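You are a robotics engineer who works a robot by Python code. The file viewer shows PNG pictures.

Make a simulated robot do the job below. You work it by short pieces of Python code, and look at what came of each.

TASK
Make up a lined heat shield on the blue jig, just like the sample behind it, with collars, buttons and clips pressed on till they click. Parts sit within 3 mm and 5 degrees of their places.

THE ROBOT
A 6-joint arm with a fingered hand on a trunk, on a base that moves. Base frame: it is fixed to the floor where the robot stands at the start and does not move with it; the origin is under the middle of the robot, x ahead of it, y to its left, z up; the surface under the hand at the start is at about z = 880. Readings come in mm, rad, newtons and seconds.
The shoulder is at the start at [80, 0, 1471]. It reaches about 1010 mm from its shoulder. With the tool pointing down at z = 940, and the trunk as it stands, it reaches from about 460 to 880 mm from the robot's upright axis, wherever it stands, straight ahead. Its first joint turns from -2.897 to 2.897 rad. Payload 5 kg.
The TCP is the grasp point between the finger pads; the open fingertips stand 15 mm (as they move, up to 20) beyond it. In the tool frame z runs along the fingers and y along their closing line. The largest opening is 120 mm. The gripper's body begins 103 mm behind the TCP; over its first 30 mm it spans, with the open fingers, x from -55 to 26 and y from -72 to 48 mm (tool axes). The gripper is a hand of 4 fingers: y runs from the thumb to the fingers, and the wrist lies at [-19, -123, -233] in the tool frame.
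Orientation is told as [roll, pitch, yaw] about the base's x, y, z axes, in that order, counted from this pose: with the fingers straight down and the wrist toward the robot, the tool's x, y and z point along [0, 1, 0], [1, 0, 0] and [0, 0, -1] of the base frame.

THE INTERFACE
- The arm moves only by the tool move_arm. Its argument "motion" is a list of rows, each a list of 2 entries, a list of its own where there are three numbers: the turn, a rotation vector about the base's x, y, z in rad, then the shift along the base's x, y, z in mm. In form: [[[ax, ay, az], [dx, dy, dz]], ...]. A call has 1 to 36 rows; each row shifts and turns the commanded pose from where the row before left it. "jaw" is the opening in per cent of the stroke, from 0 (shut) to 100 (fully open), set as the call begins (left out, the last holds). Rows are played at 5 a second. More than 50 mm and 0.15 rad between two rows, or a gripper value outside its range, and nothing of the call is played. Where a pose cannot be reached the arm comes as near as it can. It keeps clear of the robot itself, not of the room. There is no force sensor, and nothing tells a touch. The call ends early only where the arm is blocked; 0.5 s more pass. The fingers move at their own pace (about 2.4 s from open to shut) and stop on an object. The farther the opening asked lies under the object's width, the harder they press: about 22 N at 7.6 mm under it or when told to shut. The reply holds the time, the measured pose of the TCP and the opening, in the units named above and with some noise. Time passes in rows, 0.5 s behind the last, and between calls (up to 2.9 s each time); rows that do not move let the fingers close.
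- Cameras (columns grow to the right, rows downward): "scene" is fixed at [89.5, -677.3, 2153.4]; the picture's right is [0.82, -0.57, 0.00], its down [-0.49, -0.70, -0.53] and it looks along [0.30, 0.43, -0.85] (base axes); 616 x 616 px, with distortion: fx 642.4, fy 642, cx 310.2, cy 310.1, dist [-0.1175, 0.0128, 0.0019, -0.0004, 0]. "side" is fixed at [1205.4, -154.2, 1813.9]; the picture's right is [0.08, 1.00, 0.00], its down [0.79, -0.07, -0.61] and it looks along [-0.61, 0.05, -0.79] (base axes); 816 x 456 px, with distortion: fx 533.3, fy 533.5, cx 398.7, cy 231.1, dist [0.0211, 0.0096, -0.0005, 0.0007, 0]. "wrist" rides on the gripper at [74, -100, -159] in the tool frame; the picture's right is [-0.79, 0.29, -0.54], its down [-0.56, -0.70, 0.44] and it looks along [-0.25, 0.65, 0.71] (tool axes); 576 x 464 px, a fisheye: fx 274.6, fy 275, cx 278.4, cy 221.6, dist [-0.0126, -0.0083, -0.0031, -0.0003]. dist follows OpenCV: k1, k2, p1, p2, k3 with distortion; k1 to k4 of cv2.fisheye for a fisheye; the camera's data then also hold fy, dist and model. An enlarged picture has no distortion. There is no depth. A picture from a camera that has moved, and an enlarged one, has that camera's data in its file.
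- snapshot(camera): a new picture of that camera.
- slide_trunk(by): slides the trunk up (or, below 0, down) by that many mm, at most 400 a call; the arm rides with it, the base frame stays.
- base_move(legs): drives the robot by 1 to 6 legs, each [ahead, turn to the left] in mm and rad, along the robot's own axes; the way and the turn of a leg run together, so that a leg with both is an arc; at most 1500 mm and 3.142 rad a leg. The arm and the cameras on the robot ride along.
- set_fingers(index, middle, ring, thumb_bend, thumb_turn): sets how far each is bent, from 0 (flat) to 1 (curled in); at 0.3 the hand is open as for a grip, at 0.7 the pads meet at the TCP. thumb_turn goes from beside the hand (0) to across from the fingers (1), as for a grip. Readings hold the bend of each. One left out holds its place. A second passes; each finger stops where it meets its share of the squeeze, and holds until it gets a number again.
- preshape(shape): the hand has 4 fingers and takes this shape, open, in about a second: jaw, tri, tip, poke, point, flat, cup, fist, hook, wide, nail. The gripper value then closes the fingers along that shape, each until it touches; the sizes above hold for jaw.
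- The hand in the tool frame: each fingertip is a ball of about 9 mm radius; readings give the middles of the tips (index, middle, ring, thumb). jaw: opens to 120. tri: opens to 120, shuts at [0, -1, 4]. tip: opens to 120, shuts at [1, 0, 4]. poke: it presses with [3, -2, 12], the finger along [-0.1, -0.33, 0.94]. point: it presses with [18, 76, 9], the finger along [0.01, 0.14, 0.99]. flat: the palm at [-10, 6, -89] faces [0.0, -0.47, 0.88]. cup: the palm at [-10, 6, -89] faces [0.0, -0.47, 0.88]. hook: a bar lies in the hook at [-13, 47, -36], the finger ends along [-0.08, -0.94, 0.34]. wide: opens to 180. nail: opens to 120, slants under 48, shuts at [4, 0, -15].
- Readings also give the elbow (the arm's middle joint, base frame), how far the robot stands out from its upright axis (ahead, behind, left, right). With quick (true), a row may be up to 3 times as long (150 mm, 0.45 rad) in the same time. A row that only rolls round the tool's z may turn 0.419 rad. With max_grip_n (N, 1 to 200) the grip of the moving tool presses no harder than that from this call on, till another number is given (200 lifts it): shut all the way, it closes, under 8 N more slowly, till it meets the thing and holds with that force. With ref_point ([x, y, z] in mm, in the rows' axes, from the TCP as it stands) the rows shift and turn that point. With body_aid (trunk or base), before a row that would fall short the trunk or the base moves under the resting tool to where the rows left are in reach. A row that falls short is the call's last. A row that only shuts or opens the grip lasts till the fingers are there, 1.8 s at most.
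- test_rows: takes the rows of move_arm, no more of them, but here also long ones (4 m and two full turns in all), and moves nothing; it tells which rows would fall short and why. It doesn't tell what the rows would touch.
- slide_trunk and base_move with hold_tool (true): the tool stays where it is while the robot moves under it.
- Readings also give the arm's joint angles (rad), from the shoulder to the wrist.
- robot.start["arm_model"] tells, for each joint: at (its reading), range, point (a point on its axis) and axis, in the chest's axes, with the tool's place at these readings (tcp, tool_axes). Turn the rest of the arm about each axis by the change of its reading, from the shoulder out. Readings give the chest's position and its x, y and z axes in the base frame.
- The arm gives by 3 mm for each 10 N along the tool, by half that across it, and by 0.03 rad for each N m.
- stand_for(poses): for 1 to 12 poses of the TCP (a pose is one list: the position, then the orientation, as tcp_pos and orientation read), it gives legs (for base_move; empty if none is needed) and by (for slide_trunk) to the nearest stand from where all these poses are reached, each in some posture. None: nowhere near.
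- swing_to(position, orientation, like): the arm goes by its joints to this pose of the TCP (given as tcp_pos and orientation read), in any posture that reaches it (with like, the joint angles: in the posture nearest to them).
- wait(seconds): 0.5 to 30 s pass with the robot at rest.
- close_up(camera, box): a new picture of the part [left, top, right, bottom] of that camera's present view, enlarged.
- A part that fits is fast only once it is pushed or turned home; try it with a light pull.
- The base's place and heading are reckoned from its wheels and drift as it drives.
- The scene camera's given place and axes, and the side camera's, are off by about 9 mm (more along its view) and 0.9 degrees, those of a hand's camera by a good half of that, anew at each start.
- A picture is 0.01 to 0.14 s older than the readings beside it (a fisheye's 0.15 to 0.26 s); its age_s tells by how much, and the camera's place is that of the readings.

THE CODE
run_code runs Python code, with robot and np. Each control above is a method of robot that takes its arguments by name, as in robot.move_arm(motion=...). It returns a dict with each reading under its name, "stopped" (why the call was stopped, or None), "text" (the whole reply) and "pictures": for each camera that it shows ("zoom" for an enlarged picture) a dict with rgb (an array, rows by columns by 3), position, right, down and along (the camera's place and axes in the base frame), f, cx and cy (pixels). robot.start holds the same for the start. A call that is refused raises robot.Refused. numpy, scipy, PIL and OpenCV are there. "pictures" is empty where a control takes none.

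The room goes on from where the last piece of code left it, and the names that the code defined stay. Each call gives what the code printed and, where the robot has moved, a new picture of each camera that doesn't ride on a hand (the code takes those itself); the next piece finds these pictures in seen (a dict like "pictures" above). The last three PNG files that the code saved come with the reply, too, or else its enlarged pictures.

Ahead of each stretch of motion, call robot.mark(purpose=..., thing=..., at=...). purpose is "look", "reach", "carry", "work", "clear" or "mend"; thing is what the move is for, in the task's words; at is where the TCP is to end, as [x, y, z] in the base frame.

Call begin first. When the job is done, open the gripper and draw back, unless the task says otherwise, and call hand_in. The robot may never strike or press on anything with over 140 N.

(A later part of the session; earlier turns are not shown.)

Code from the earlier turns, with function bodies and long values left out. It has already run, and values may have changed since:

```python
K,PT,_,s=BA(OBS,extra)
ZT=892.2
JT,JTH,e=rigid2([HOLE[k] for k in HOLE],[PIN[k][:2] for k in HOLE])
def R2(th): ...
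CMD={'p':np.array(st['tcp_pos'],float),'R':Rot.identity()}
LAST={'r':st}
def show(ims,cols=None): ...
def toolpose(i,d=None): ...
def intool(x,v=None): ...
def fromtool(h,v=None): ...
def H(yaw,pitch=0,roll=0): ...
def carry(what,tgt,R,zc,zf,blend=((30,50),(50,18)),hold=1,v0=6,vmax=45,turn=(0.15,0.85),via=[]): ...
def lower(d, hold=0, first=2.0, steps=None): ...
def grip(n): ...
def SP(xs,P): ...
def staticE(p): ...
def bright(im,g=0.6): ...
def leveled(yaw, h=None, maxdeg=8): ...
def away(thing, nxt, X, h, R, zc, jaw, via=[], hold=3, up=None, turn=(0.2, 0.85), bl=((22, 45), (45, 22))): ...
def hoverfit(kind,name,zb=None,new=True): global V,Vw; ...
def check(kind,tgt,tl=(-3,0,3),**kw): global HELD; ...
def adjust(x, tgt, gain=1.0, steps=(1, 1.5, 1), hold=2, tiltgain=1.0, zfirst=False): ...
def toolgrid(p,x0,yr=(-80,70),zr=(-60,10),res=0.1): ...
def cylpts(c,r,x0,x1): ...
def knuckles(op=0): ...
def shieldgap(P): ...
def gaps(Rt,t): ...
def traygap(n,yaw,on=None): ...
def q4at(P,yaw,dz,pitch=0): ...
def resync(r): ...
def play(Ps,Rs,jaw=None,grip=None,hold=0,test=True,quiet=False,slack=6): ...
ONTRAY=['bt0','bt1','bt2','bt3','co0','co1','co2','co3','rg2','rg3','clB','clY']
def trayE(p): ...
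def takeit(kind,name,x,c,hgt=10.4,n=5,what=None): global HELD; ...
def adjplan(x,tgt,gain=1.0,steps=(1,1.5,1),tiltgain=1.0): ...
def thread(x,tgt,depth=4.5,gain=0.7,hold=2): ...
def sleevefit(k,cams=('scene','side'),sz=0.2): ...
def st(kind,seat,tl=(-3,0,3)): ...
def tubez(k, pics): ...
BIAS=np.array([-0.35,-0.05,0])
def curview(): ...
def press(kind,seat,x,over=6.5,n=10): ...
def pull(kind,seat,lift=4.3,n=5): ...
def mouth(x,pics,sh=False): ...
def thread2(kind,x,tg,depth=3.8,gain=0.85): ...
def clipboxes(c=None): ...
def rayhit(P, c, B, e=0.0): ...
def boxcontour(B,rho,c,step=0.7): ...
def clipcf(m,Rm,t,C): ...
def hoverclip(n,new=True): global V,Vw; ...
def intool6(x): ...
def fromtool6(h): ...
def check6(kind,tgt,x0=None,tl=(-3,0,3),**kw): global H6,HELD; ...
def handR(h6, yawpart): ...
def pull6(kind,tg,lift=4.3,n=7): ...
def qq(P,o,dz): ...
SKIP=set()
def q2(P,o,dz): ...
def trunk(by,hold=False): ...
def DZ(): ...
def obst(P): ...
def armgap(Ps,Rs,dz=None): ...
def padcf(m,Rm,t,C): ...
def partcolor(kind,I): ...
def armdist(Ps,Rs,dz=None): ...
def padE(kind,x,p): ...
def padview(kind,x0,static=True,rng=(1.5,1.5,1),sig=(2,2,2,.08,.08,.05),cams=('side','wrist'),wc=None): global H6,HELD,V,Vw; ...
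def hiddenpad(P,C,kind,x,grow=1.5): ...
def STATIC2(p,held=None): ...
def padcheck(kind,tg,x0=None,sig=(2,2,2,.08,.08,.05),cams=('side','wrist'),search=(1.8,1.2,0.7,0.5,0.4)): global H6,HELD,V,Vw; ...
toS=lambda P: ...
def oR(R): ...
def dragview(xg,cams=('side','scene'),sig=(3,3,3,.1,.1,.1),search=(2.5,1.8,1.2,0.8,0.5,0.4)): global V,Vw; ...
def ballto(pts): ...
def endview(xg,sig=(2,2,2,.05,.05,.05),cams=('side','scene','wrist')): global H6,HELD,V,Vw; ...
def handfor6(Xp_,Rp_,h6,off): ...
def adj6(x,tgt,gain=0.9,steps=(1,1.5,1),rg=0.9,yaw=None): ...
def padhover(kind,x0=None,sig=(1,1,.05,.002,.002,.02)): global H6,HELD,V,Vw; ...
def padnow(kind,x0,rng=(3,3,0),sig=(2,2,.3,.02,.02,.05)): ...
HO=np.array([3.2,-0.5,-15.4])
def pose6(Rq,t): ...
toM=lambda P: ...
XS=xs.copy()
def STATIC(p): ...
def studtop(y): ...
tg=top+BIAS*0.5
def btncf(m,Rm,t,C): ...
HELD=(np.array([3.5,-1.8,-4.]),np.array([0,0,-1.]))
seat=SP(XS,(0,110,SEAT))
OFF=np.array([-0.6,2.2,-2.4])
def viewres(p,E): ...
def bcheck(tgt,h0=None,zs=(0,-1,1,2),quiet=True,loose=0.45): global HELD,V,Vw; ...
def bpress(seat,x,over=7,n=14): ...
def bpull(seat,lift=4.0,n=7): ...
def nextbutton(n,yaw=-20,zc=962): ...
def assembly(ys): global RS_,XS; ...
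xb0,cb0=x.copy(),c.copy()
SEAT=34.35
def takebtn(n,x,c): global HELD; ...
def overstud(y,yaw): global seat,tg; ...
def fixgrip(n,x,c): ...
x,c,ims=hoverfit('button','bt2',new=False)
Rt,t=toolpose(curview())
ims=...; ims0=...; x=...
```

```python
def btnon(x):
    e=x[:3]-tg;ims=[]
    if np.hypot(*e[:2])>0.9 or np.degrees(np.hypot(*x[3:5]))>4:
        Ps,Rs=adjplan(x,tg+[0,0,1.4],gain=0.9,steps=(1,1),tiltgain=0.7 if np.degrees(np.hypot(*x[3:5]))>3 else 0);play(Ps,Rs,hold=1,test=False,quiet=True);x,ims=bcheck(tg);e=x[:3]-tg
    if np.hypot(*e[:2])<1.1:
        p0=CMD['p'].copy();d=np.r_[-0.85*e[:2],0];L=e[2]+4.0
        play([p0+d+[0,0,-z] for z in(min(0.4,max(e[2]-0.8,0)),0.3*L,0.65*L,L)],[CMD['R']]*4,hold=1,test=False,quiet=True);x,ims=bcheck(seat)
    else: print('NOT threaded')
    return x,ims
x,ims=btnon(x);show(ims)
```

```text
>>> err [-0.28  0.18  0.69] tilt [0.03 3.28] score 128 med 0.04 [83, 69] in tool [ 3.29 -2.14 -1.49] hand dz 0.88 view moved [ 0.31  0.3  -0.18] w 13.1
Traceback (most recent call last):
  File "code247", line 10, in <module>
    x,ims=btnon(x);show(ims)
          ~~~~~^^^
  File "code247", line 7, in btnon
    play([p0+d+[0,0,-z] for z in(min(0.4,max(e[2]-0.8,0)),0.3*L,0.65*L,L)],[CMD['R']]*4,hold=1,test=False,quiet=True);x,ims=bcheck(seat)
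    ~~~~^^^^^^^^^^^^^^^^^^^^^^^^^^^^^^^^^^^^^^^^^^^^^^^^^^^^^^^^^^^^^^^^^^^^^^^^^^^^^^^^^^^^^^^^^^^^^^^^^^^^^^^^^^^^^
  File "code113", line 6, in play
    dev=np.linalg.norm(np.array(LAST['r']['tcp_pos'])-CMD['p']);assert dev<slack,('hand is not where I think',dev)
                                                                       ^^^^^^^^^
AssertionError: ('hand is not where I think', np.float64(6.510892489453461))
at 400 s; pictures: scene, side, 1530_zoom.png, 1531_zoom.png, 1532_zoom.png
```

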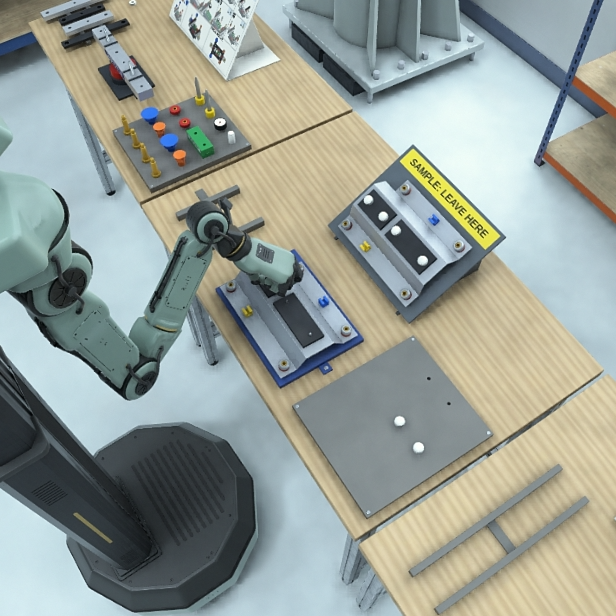

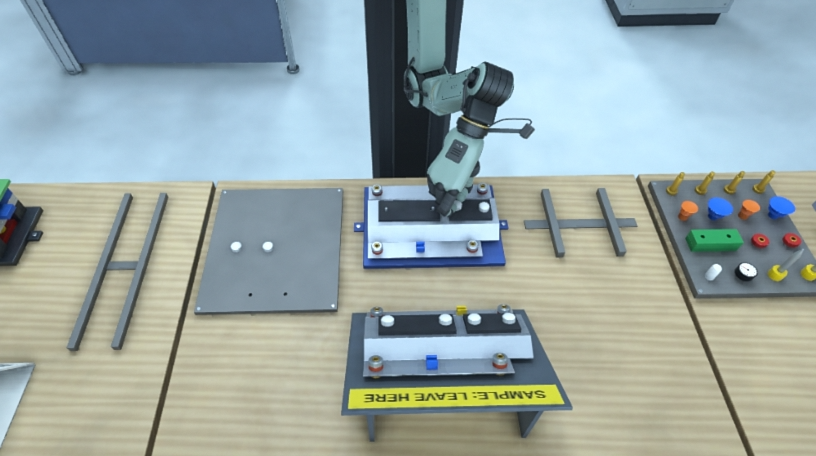

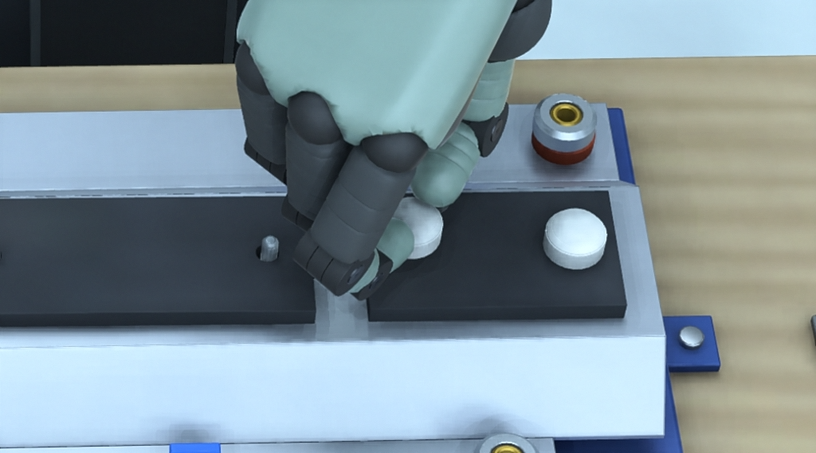

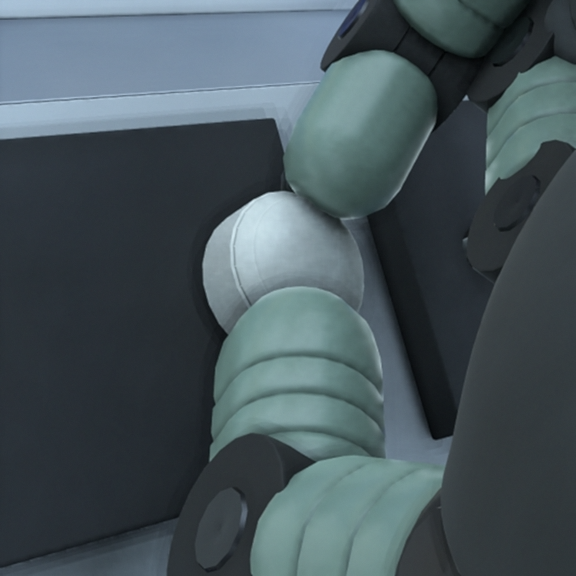

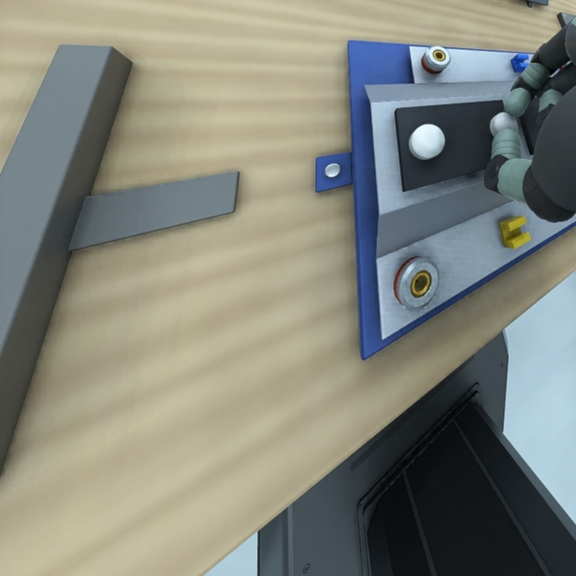

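```python
print(np.array(LAST['r']['tcp_pos'])-CMD['p'],LAST['r']['robot x, y, heading'])
def rebase():
    Rt,t=toolpose(curview());d=t-CMD['p']-OFF;CMD['p']=CMD['p']+np.r_[d[:2],0];print('rebased',d)
rebase();x=fromtool(HELD)
Ps,Rs=adjplan(x,tg+[0,0,-4],gain=0.85,steps=(1,2,2,2),tiltgain=0.6)
d=(tg-x[:3])*0.85;Ps=[P+np.r_[d[:2]*(1-u),0] for P,u in zip(Ps,np.cumsum((1,2,2,2))/7)]
play(Ps,Rs,hold=1,test=False,quiet=True);x,ims=bcheck(seat);show(ims)
```

```text
[-1.05  6.01 -2.28] [4.6, 4.5, 0.001]
rebased [-0.46  1.81  0.88]
>>> err [ 0.13 -0.4   3.94] tilt [0.48 2.06] score 136 med 0.04 [84, 74] in tool [ 3.19 -1.99 -1.2 ] hand dz 2.05 view moved [ 0.41  0.38 -0.25] w 13.1
at 401 s; pictures: scene, side, v0213.png
```

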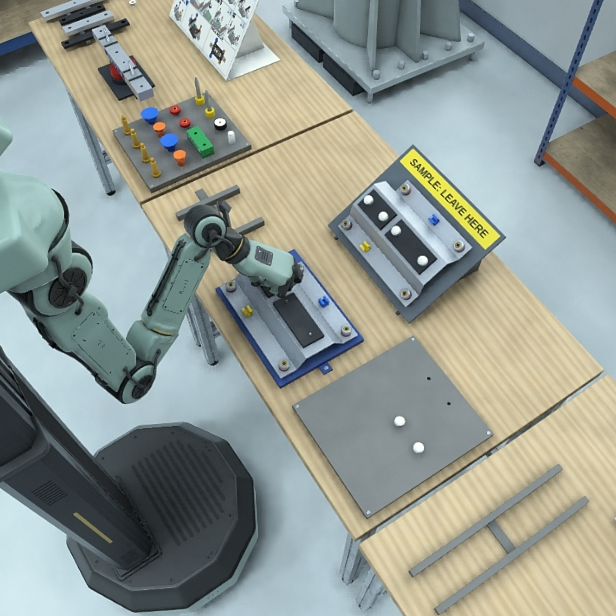

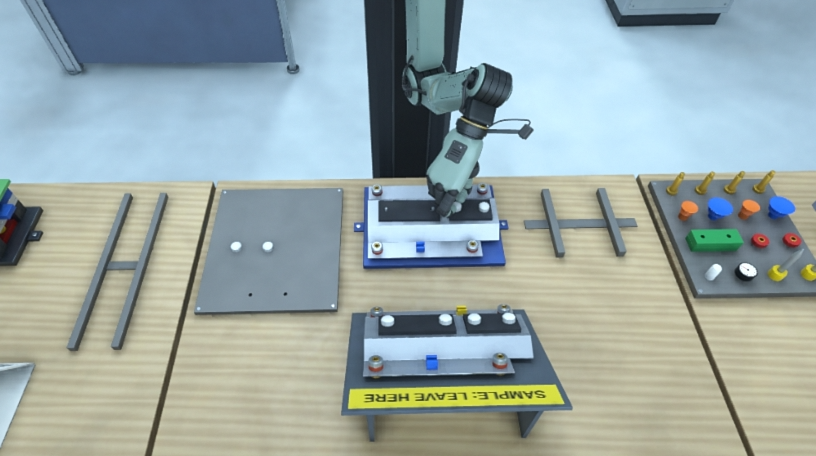

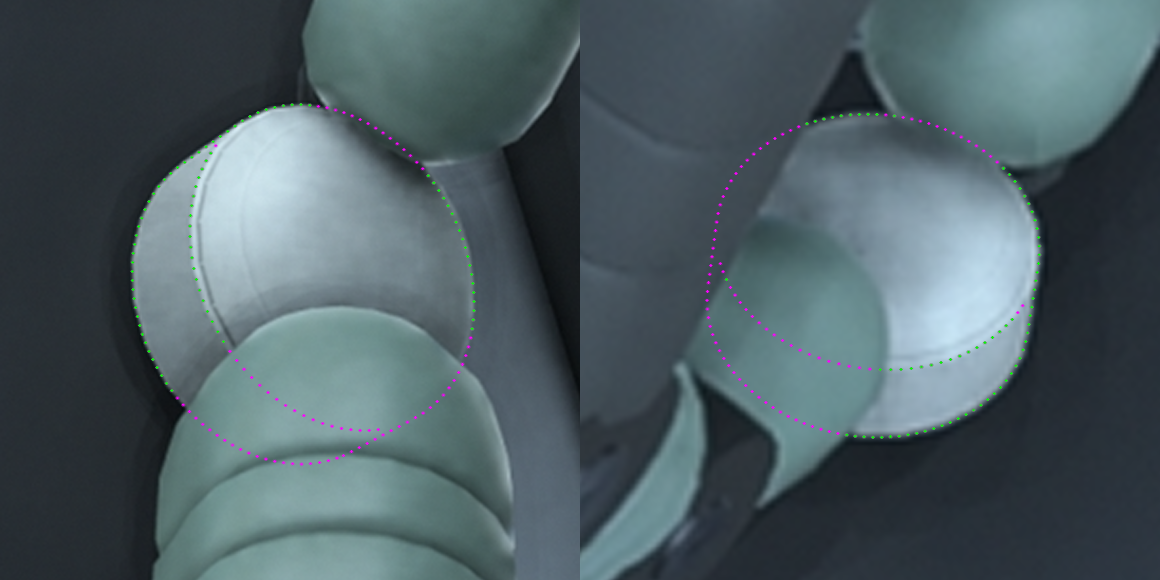

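```python
x,ims=bpress(seat,x,over=8,n=12);show(ims)
```

```text
t 402.5 stop None tcp [492.1, 29.6, 937.7] meas-cmd [-0.78  0.55  4.11] ori [0.036, -0.013, -0.734] w 13.1 chestz 1388.8
   tips [[4.8, 13.8, -14.8], [-11.2, -2.6, -67.9], [-32.6, -4.4, -77.0], [3.1, -19.2, -17.1]] bend [0.74, 1.0, 1.0, 0.48, 1.0]
>>> err [-0.08 -0.03  0.01] tilt [-0.07  1.02] score 130 med 0.05 [78, 77] in tool [ 3.97 -2.75 -2.32] hand dz 6.89 view moved [ 0.08  0.13 -0.03] w 13.1
at 403 s; pictures: scene, side, v0214.png
```

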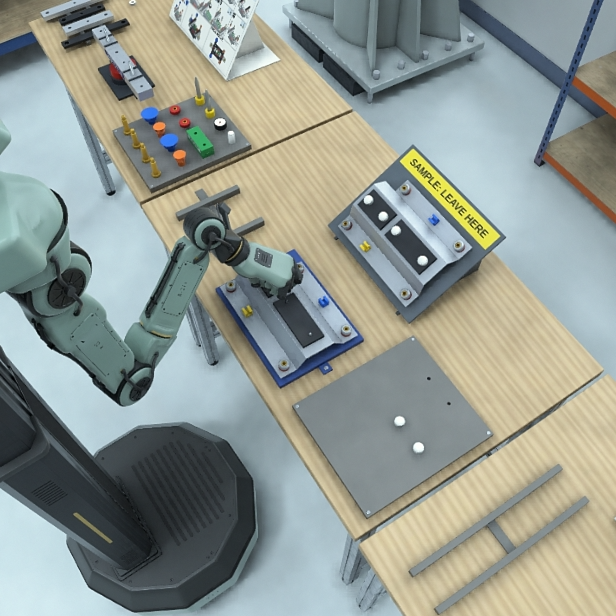

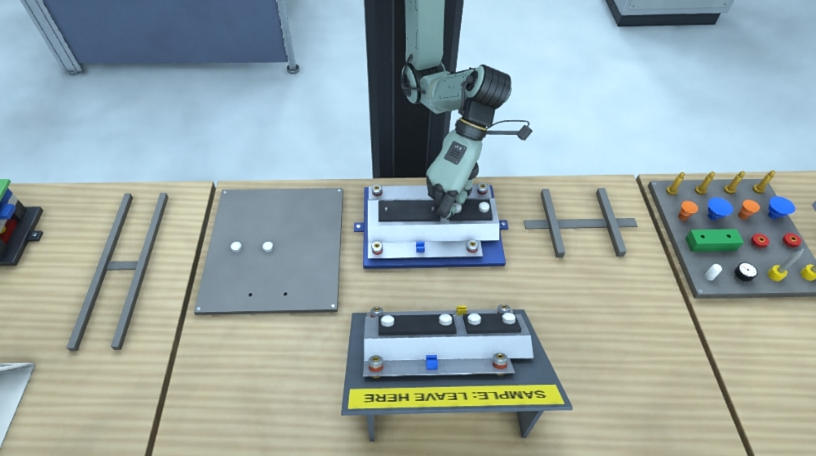

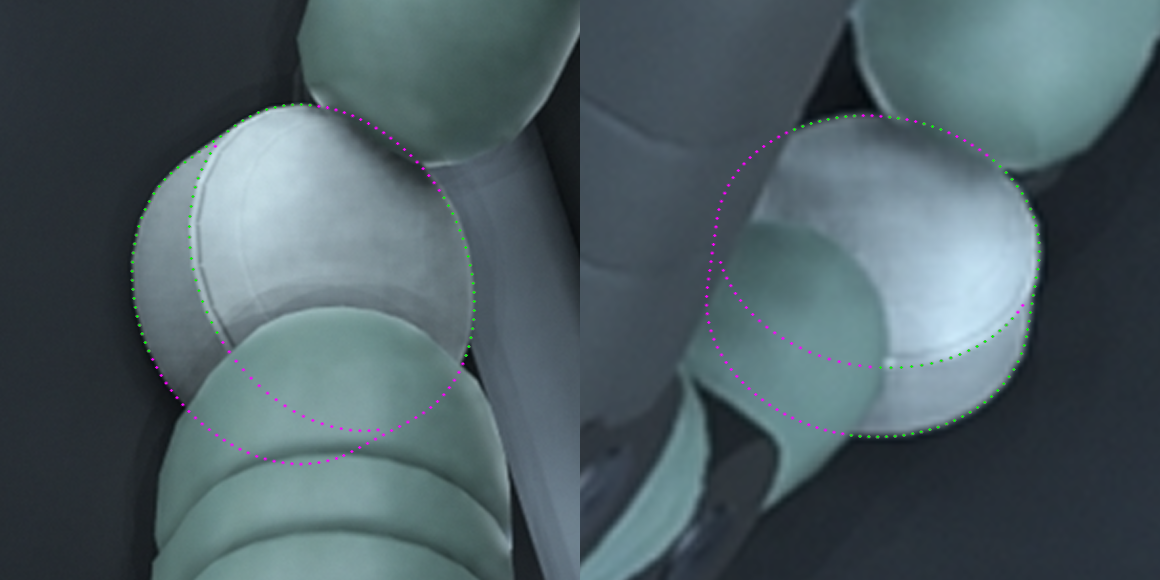

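```python
x,ims,xs=bpull(seat,lift=3.6);show(ims)
```

```text
t 403.8 stop None tcp [492.1, 30.7, 940.4] meas-cmd [-0.78  1.65 -3.67] ori [0.028, -0.009, -0.731] w 9.9 chestz 1387.8
   tips [[4.7, 14.3, -13.9], [-10.9, -2.5, -70.0], [-32.6, -4.4, -77.0], [3.1, -18.8, -15.8]] bend [0.74, 1.0, 1.0, 0.48, 1.0]
pose [490.46 -14.95 906.6 ] [ 0.21 -0.02 -3.21] n [298, 215, 415] inl 666 med 0.14 sd [0.03 0.05 0.06] [0.04 0.04 0.02]
score 611
shield at stud rose 0.68
>>> err [-0.21 -0.19  0.12] tilt [-0.23  0.86] score 133 med 0.04 [77, 80] in tool [ 3.58 -2.46 -0.24] hand dz -1.39 view moved [-0.05 -0.    0.03] w 9.9
at 404 s; pictures: scene, side, v0215.png
```

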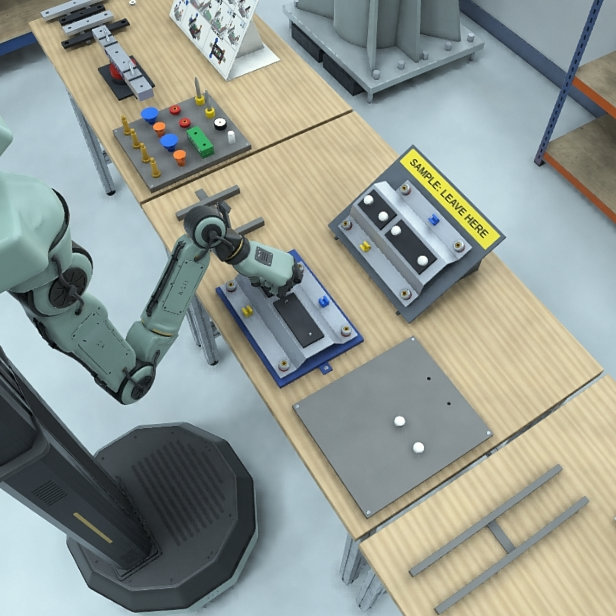

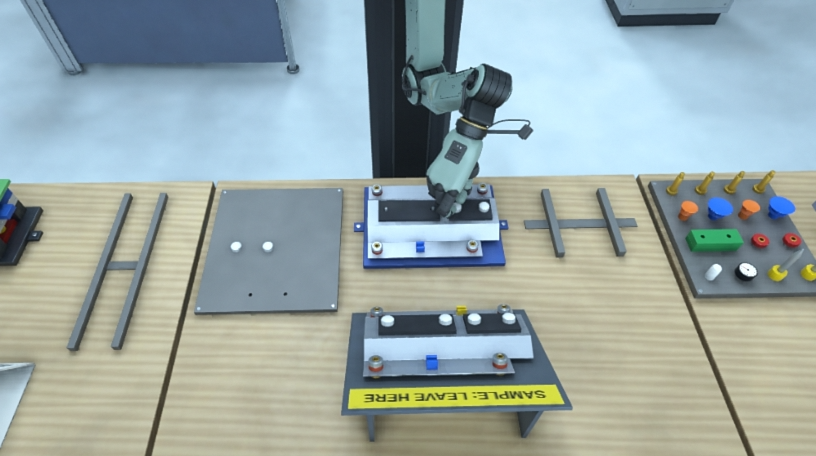

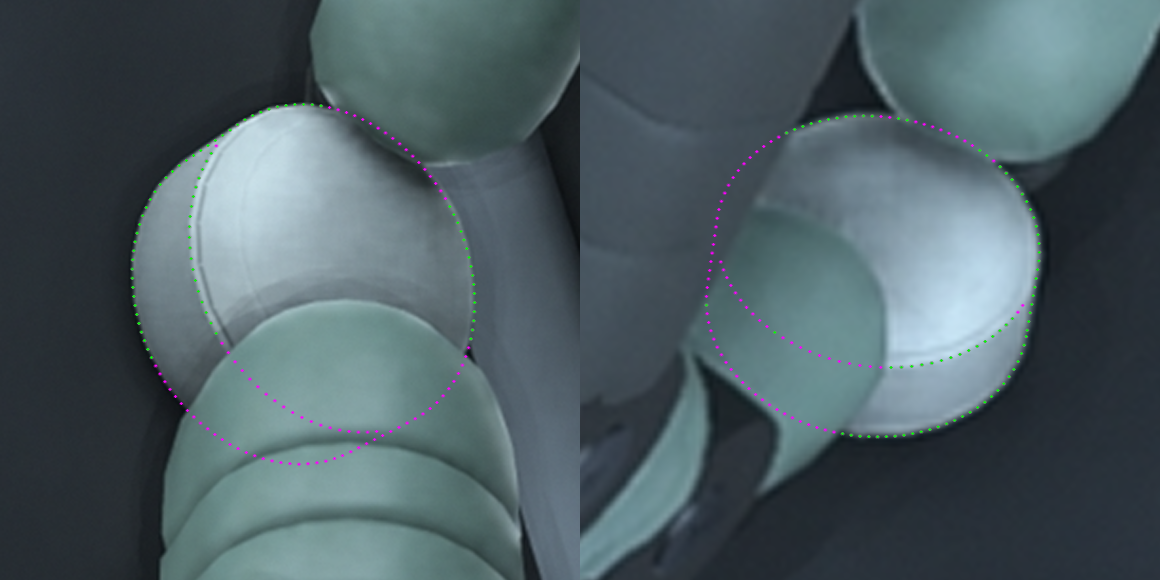

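```python
def nextbutton(n,yaw=-20,zc=962,ease=1.5):
    p0=CMD['p'].copy();play([p0-[0,0,ease]],[CMD['R']],test=False,quiet=True,slack=8)
    print(traygap(n,yaw,[m for m in ONTRAY if m not in SKIP]))
    away('white button','white button',np.r_[PT[n][:2],ZT+10.3+7],HO,H(yaw,0.5),zc,26)
nextbutton('bt1')
ims0=assembly([110,50]);x,c,ims=hoverfit('button','bt1');xb0,cb0=x.copy(),c.copy();show(ims0[2:]+ims)
```

```text
(41, 'bt3')
pose [490.82 -14.96 906.11] [-0.   -0.02 -3.35] n [316, 307, 468] inl 752 med 0.16 sd [0.03 0.05 0.05] [0.03 0.03 0.02]
score 702
padL [ -0.45 -50.79  26.53] yaw -0.62 [270, 290]
padS [ 0.09 80.18 26.53] yaw -0.33 [204, 196]
button [ -0.07 109.95  34.37] tilt [0.6  0.92] [154, 118]
button [-0.11 50.   34.33] tilt [0.69 0.77] [155, 145]
view 166 d [-3.05  2.06 -1.3  -0.52 -0.8  -0.95] n 66 inl 66 med 0.05 sd [1.24 0.33 0.93]
button pos [ 530.45 -370.95  892.18] tilt deg [-0.02  0.04] n [134] inl 127 med 0.08 sd [0.05 0.04 0.01] [0.11 0.11]
button pos [ 530.43 -370.96  892.18] tilt [-0.09  0.11] n [102, 134] inl 227 med 0.08 sd [0.06 0.04 0.02] view moved [ 0.66 -0.1   0.2 ]
true-cmd [-0.53  0.99 -3.28] read-cmd [-0.57  1.44 -2.88] fk-cmd [-1.22  1.88 -3.69] rot true-cmd [-2.47  6.07 -0.4 ] q [0.813, 0.307, 0.0, 1.723, 0.264, -1.452, -0.417]
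pinch - part [ 0.16 -1.13 16.4 ] tips [4.3, 25.4, -15.3] [3.4, -26.0, -17.0]
at 410 s; pictures: scene, side, v0216.png
```

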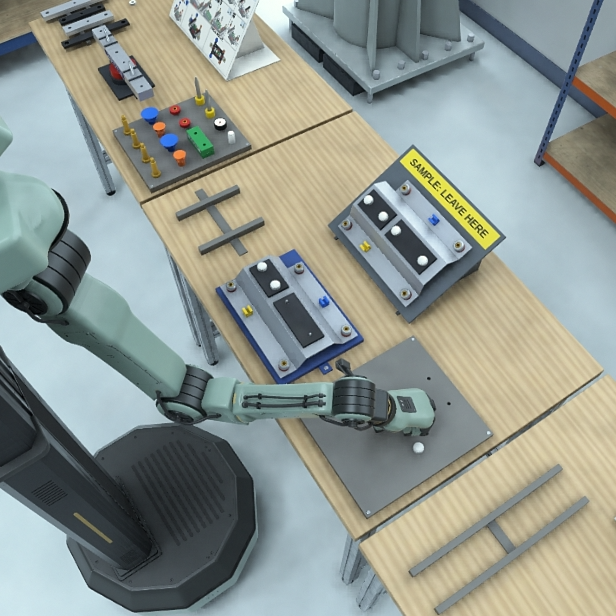

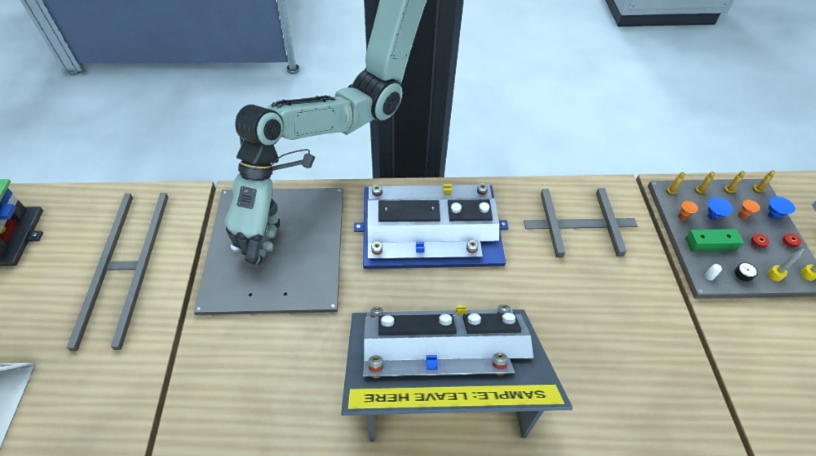

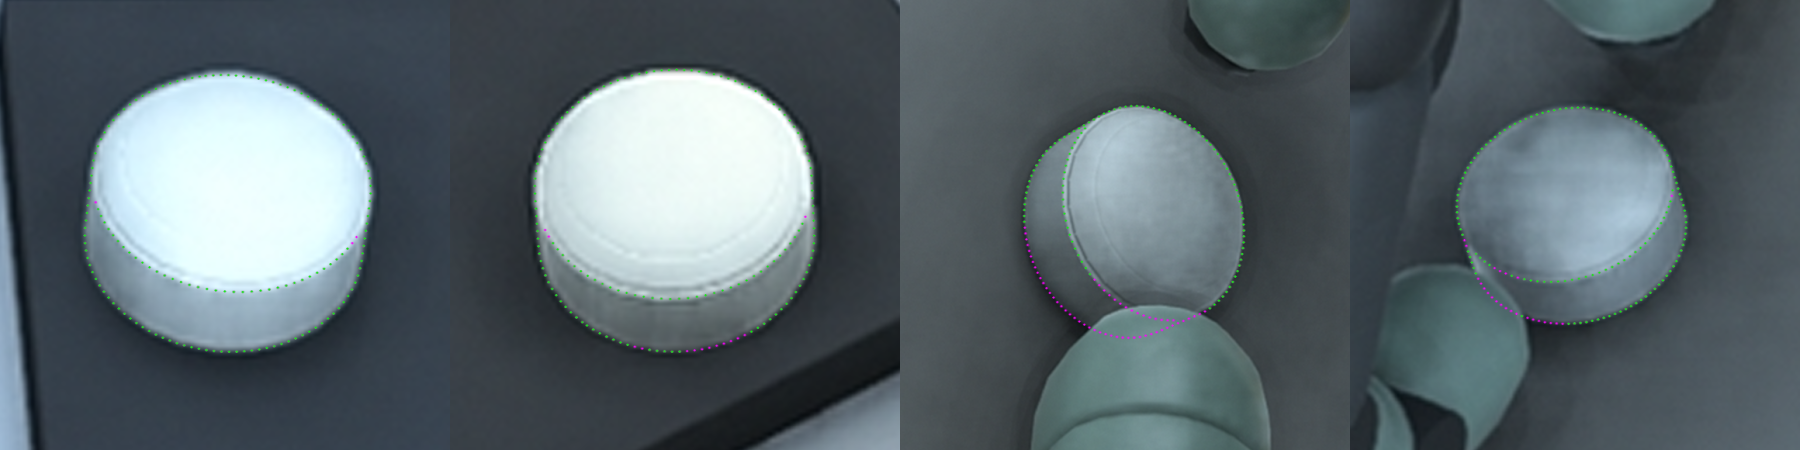

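```python
def takebtn(n,x,c,hgt=10.2):
    global HELD
    SKIP.add(n);d=np.r_[x[:2],x[2]+hgt]-c;d[:2]*=0.6
    lower(d,steps=[2.5,3,1.5],hold=2)
    x,c,ims=hoverfit('button',n);e=c-np.r_[x[:2],x[2]+hgt+.2];Rt,t=toolpose(curview());et=Rt.T@e;print('tool err',et)
    if not(abs(et[0])<1.2 and abs(et[1])<2.5 and abs(e[2])<1.3): print('NOT gripping');return None,ims
    grip(5);return bcheck(np.r_[x[:2],ZT],intool(np.r_[(x[:3]-Rt[:,1]*1.8)[:2],ZT+0.2,0,0]),zs=(0,))
x,ims0=takebtn('bt1',xb0,cb0)
if x is not None and LAST['r']['width']>10 and abs(HELD[0][0]-3.5)<1.3:
    x,ims=overstud(0,-40);ims0=ims0+ims
show(ims0)
```

```text
t 410.6 stop None tcp [528.9, -374.2, 887.0] meas-cmd [-1.28  1.36 -3.27] ori [-0.006, 0.015, -0.352] w 31.7 chestz 1387.9
   tips [[4.3, 25.4, -15.3], [-11.1, -3.4, -55.3], [-32.9, -8.4, -65.8], [3.4, -26.0, -17.0]] bend [0.71, 0.93, 0.95, 0.48, 1.0]
view 167 d [-2.49  1.53 -1.21 -0.34 -1.17 -0.82] n 61 inl 60 med 0.06 sd [1.26 0.34 0.91]
button pos [ 530.45 -370.95  892.18] tilt deg [-0.02  0.04] n [125] inl 120 med 0.08 sd [0.05 0.04 0.01] [0.11 0.11]
button pos [ 530.43 -370.95  892.18] tilt [-0.1   0.11] n [101, 125] inl 206 med 0.07 sd [0.06 0.05 0.02] view moved [ 0.51 -0.15  0.36]
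true-cmd [-0.67  0.55 -3.13] read-cmd [-1.28  1.36 -3.27] fk-cmd [-1.17  1.43 -2.71] rot true-cmd [-1.78  5.92 -0.27] q [0.813, 0.302, 0.0, 1.714, 0.265, -1.438, -0.421]
pinch - part [-0.08 -0.9  10.35] tips [4.3, 25.4, -15.3] [3.4, -26.0, -17.0]
tool err [-0.88  0.23  0.05]
t 412.1 stop None tcp [529.5, -374.8, 887.7] meas-cmd [-0.68  0.76 -2.57] ori [-0.006, 0.015, -0.354] w 16.1 chestz 1387.9
   tips [[5.3, 15.2, -14.8], [-11.7, -4.4, -60.8], [-32.9, -9.2, -69.5], [3.0, -19.5, -16.9]] bend [0.74, 0.96, 0.98, 0.48, 1.0]
>>> err [-2.17  0.78 -0.27] tilt [-1.52 -1.72] score 134 med 0.06 [78, 86] in tool [ 4.01 -1.99 -4.77] hand dz -0.73 view moved [-0.4   0.16  0.09] w 16.1
t 415.7 stop None tcp [490.8, -19.5, 947.5] meas-cmd [ 0.67  1.84 -3.01] ori [0.009, 0.049, -0.699] w 14.3 chestz 1387.9
   tips [[5.3, 15.2, -14.8], [-10.7, -2.6, -67.7], [-32.9, -6.6, -75.6], [3.2, -19.2, -17.8]] bend [0.74, 0.99, 1.0, 0.48, 1.0]
>>> err [ 1.29 -0.35  5.24] tilt [-1.82 -0.52] score 133 med 0.05 [87, 75] in tool [ 4.3  -1.61 -3.89] hand dz 0.64 view moved [ 0.18  0.25 -0.11] w 14.3
at 416 s; pictures: scene, side, v0217.png
```

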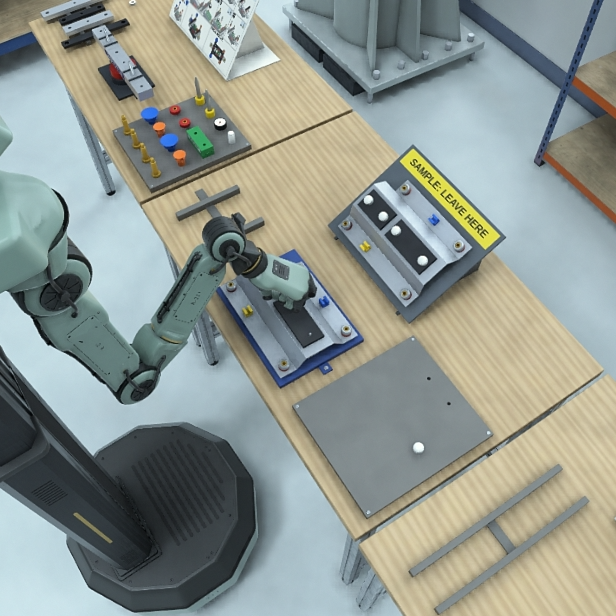

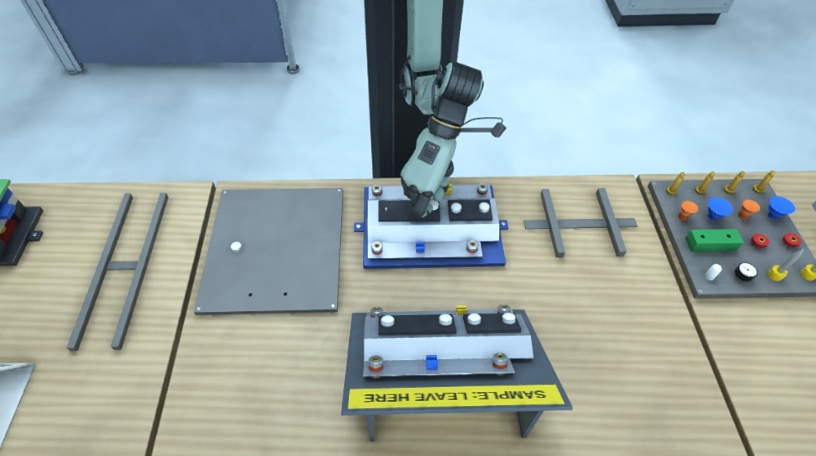

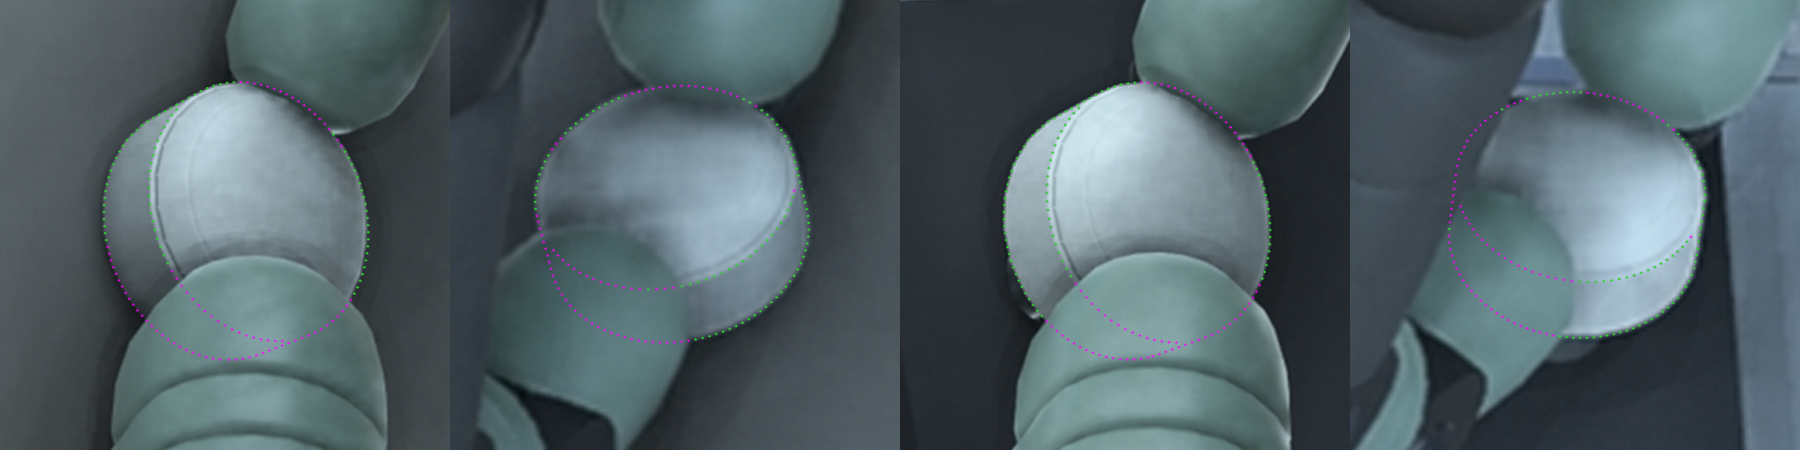

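```python
x,ims0=btnon(x)
if 2.0<x[2]-seat[2]<5.0 and np.hypot(*(x[:2]-seat[:2]))<1.2 and np.degrees(np.hypot(*x[3:5]))<4.5:
    x,ims=bpress(seat,x,over=7.5,n=13);ims0=ims0+ims
show(ims0)
```

```text
>>> err [ 0.43 -0.49  2.46] tilt [-1.9  -0.12] score 142 med 0.05 [89, 72] in tool [ 4.08 -1.27 -3.33] hand dz 2.29 view moved [-0.07 -0.1   0.04] w 14.3
>>> err [-0.06  0.32  2.98] tilt [ 0.55 -1.36] score 125 med 0.06 [80, 78] in tool [ 4.62 -1.35 -4.07] hand dz 1.45 view moved [ 0.48  0.49 -0.31] w 14.7
t 418.6 stop None tcp [488.2, -18.3, 933.9] meas-cmd [-0.4   2.32  2.72] ori [0.013, 0.044, -0.698] w 16.2 chestz 1387.7
   tips [[5.3, 15.2, -14.8], [-10.6, -2.8, -68.8], [-33.1, -4.9, -76.9], [3.5, -18.6, -18.6]] bend [0.74, 1.0, 1.0, 0.48, 1.0]
>>> err [ 0.24 -0.85 -1.08] tilt [ 0.16 -1.45] score 101 med 0.05 [86, 43] in tool [ 4.74 -1.01 -4.61] hand dz 5.88 view moved [-0.06 -0.09  0.02] w 16.2
at 419 s; pictures: scene, side, v0218.png
```

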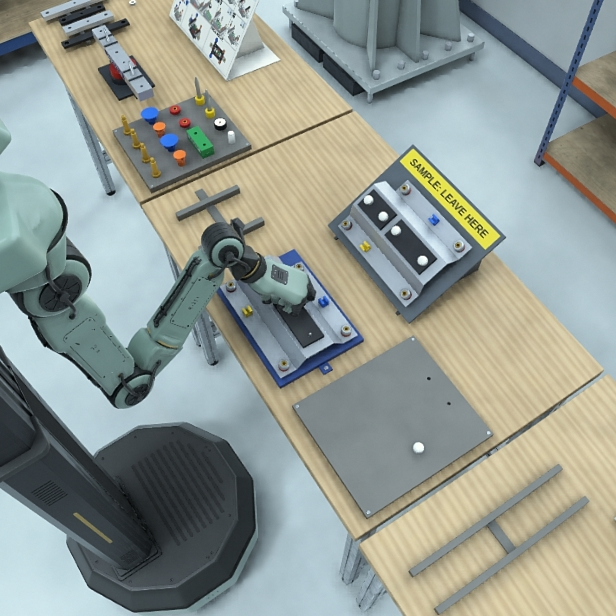

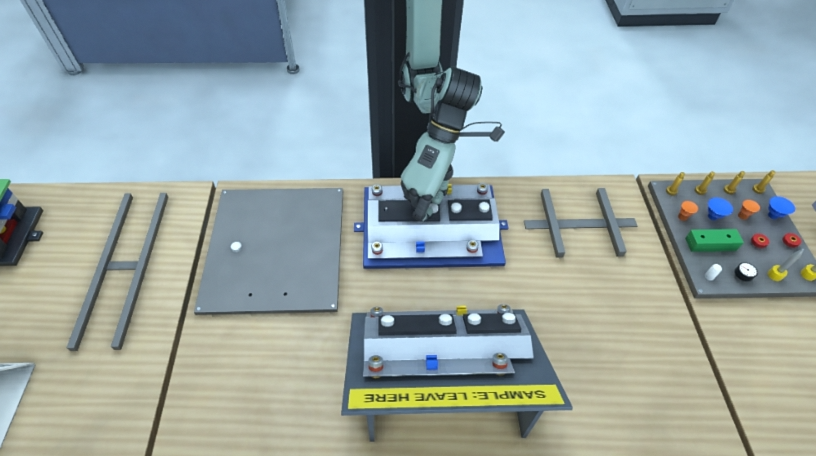

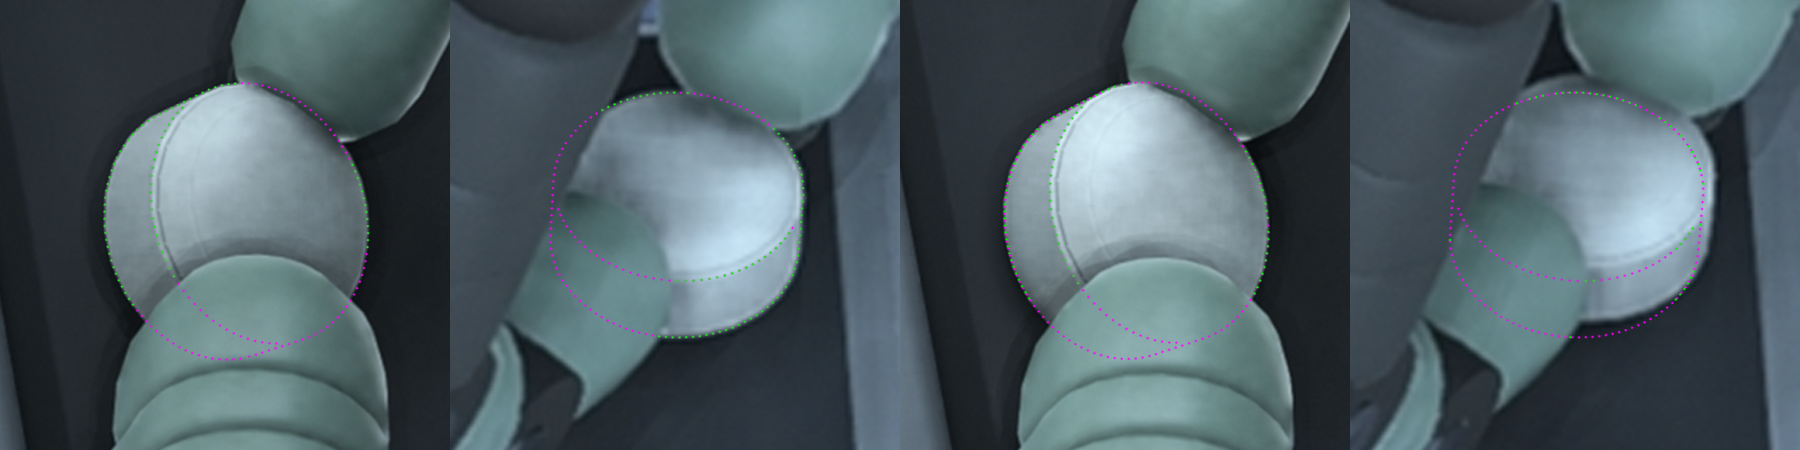

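```python
def bseat(seat):
    Rt,t=toolpose(curview());return bcheck(seat,intool(np.r_[seat,0,0]),zs=(0,-0.7,-1.5,0.7))
x,ims0=bseat(seat)
x,ims,xs=bpull(seat,lift=3.8);x,ims=bseat(seat);show(ims0+ims)
```

```text
>>> err [-0.3   0.17  0.4 ] tilt [ 0.62 -0.42] score 131 med 0.03 [88, 70] in tool [ 5.31 -2.07 -6.02] hand dz 5.90 view moved [-0.21 -0.13  0.14] w 16.2
t 419.9 stop None tcp [488.2, -18.2, 937.7] meas-cmd [-0.4   2.42 -3.18] ori [0.007, 0.051, -0.699] w 13.3 chestz 1388.0
   tips [[4.8, 14.3, -14.0], [-10.6, -2.8, -68.8], [-33.1, -4.6, -78.6], [2.3, -19.3, -16.7]] bend [0.73, 1.0, 1.0, 0.48, 1.0]
pose [490.22 -14.71 906.05] [ 0.02  0.   -3.18] n [271, 218, 417] inl 655 med 0.14 sd [0.03 0.05 0.06] [0.03 0.04 0.02]
score 600
shield at stud rose -0.05
>>> err [-0.19  0.14  0.41] tilt [-0.36  0.41] score 134 med 0.04 [82, 74] in tool [ 4.72 -1.31 -3.57] hand dz -1.26 view moved [-0.04  0.03  0.05] w 13.3
>>> err [-0.24  0.14  0.5 ] tilt [-0.34  0.57] score 132 med 0.05 [85, 73] in tool [ 4.73 -1.36 -3.66] hand dz -1.27 view moved [-0.1  -0.01  0.07] w 13.3
at 420 s; pictures: scene, side, v0219.png
```

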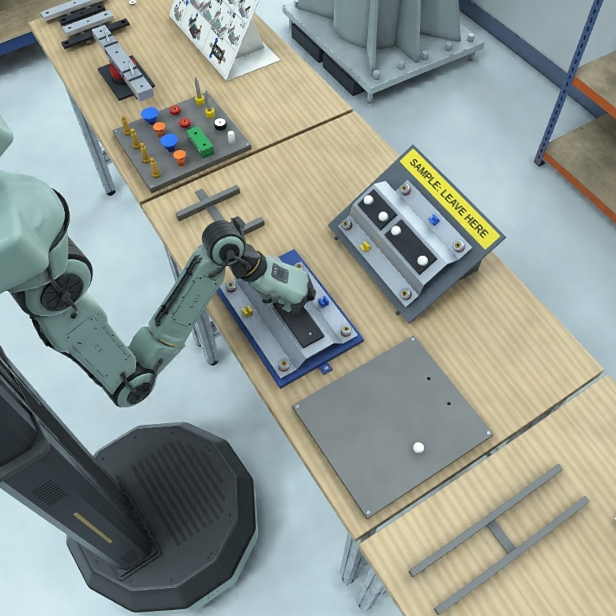

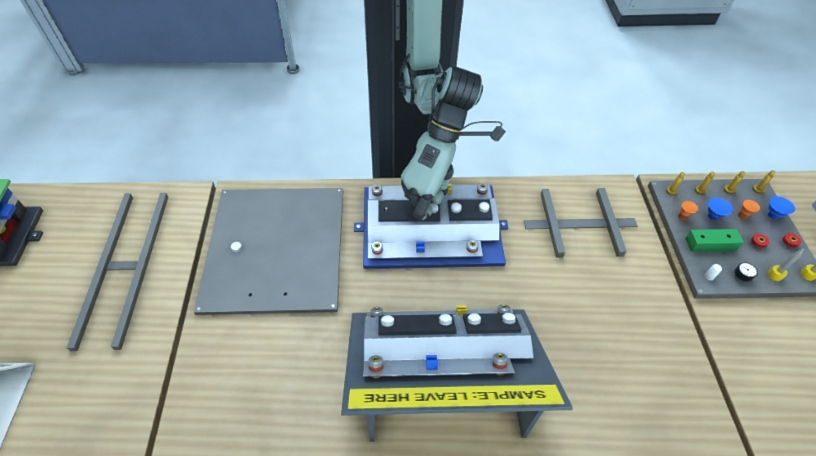

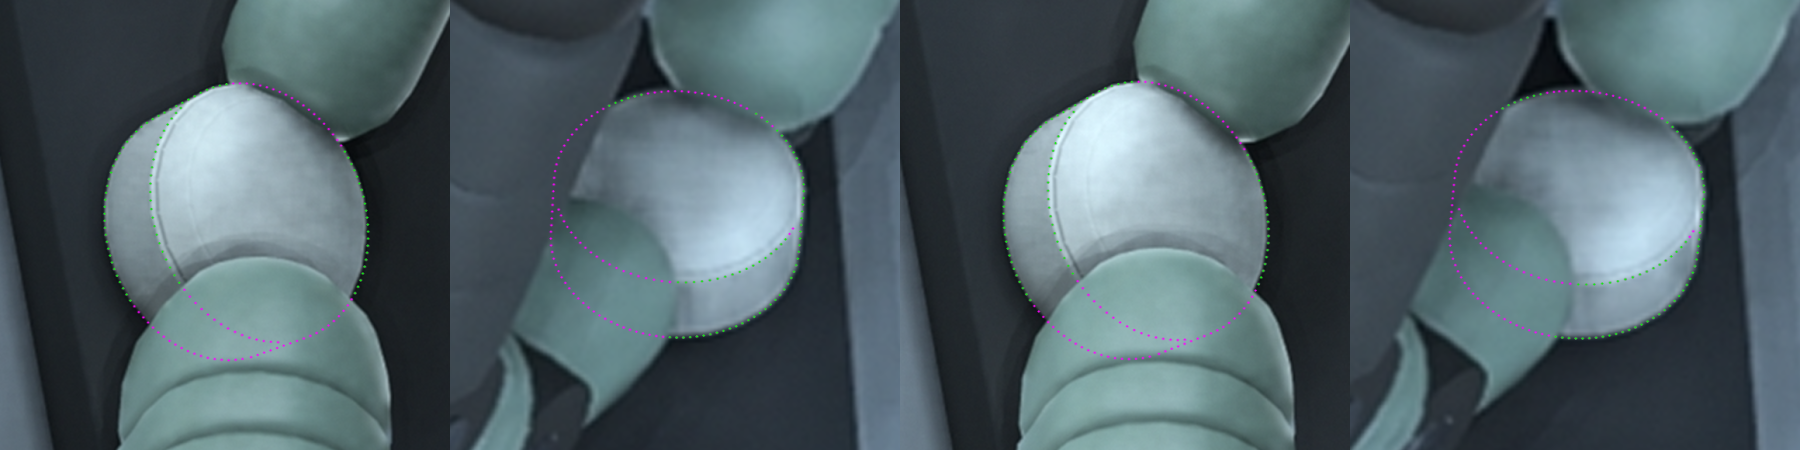

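```python
nextbutton('bt3')
ims0=assembly([110,50,0]);x,c,ims=hoverfit('button','bt3');xb0,cb0=x.copy(),c.copy();show(ims0[4:]+ims)
```

```text
(999, None)
pose [490.23 -14.66 906.08] [ 0.03 -0.01 -3.17] n [307, 306, 472] inl 734 med 0.16 sd [0.03 0.05 0.05] [0.03 0.03 0.02]
score 690
padL [ -0.4  -51.02  26.56] yaw -0.65 [266, 266]
padS [ 0.13 80.18 26.58] yaw -0.34 [204, 196]
button [ -0.05 109.9   34.47] tilt [0.3  1.24] [154, 106]
button [-0.05 49.99 34.35] tilt [0.62 0.65] [156, 141]
button [-0.08 -0.   34.38] tilt [0.71 0.73] [156, 142]
view 174 d [-0.77 -0.87 -0.81 -0.27  0.47 -0.98] n 84 inl 79 med 0.05 sd [1.06 0.84 0.77]
button pos [ 525.43 -437.87  892.18] tilt deg [-0.03  0.03] n [132] inl 120 med 0.08 sd [0.05 0.04 0.01] [0.11 0.11]
button pos [ 525.41 -437.89  892.18] tilt [-0.13  0.09] n [103, 131] inl 215 med 0.08 sd [0.06 0.04 0.02] view moved [0.4  0.47 0.32]
true-cmd [-0.98  3.22 -3.47] read-cmd [-2.32  3.01 -3.68] fk-cmd [-1.93  2.59 -2.9 ] rot true-cmd [-2.5   2.83 -4.24] q [0.909, 0.414, 0.0, 1.555, 0.321, -1.415, -0.517]
pinch - part [-0.36  1.07 16.22] tips [3.4, 25.1, -15.4] [3.3, -25.8, -16.9]
at 426 s; pictures: scene, side, v0220.png
```

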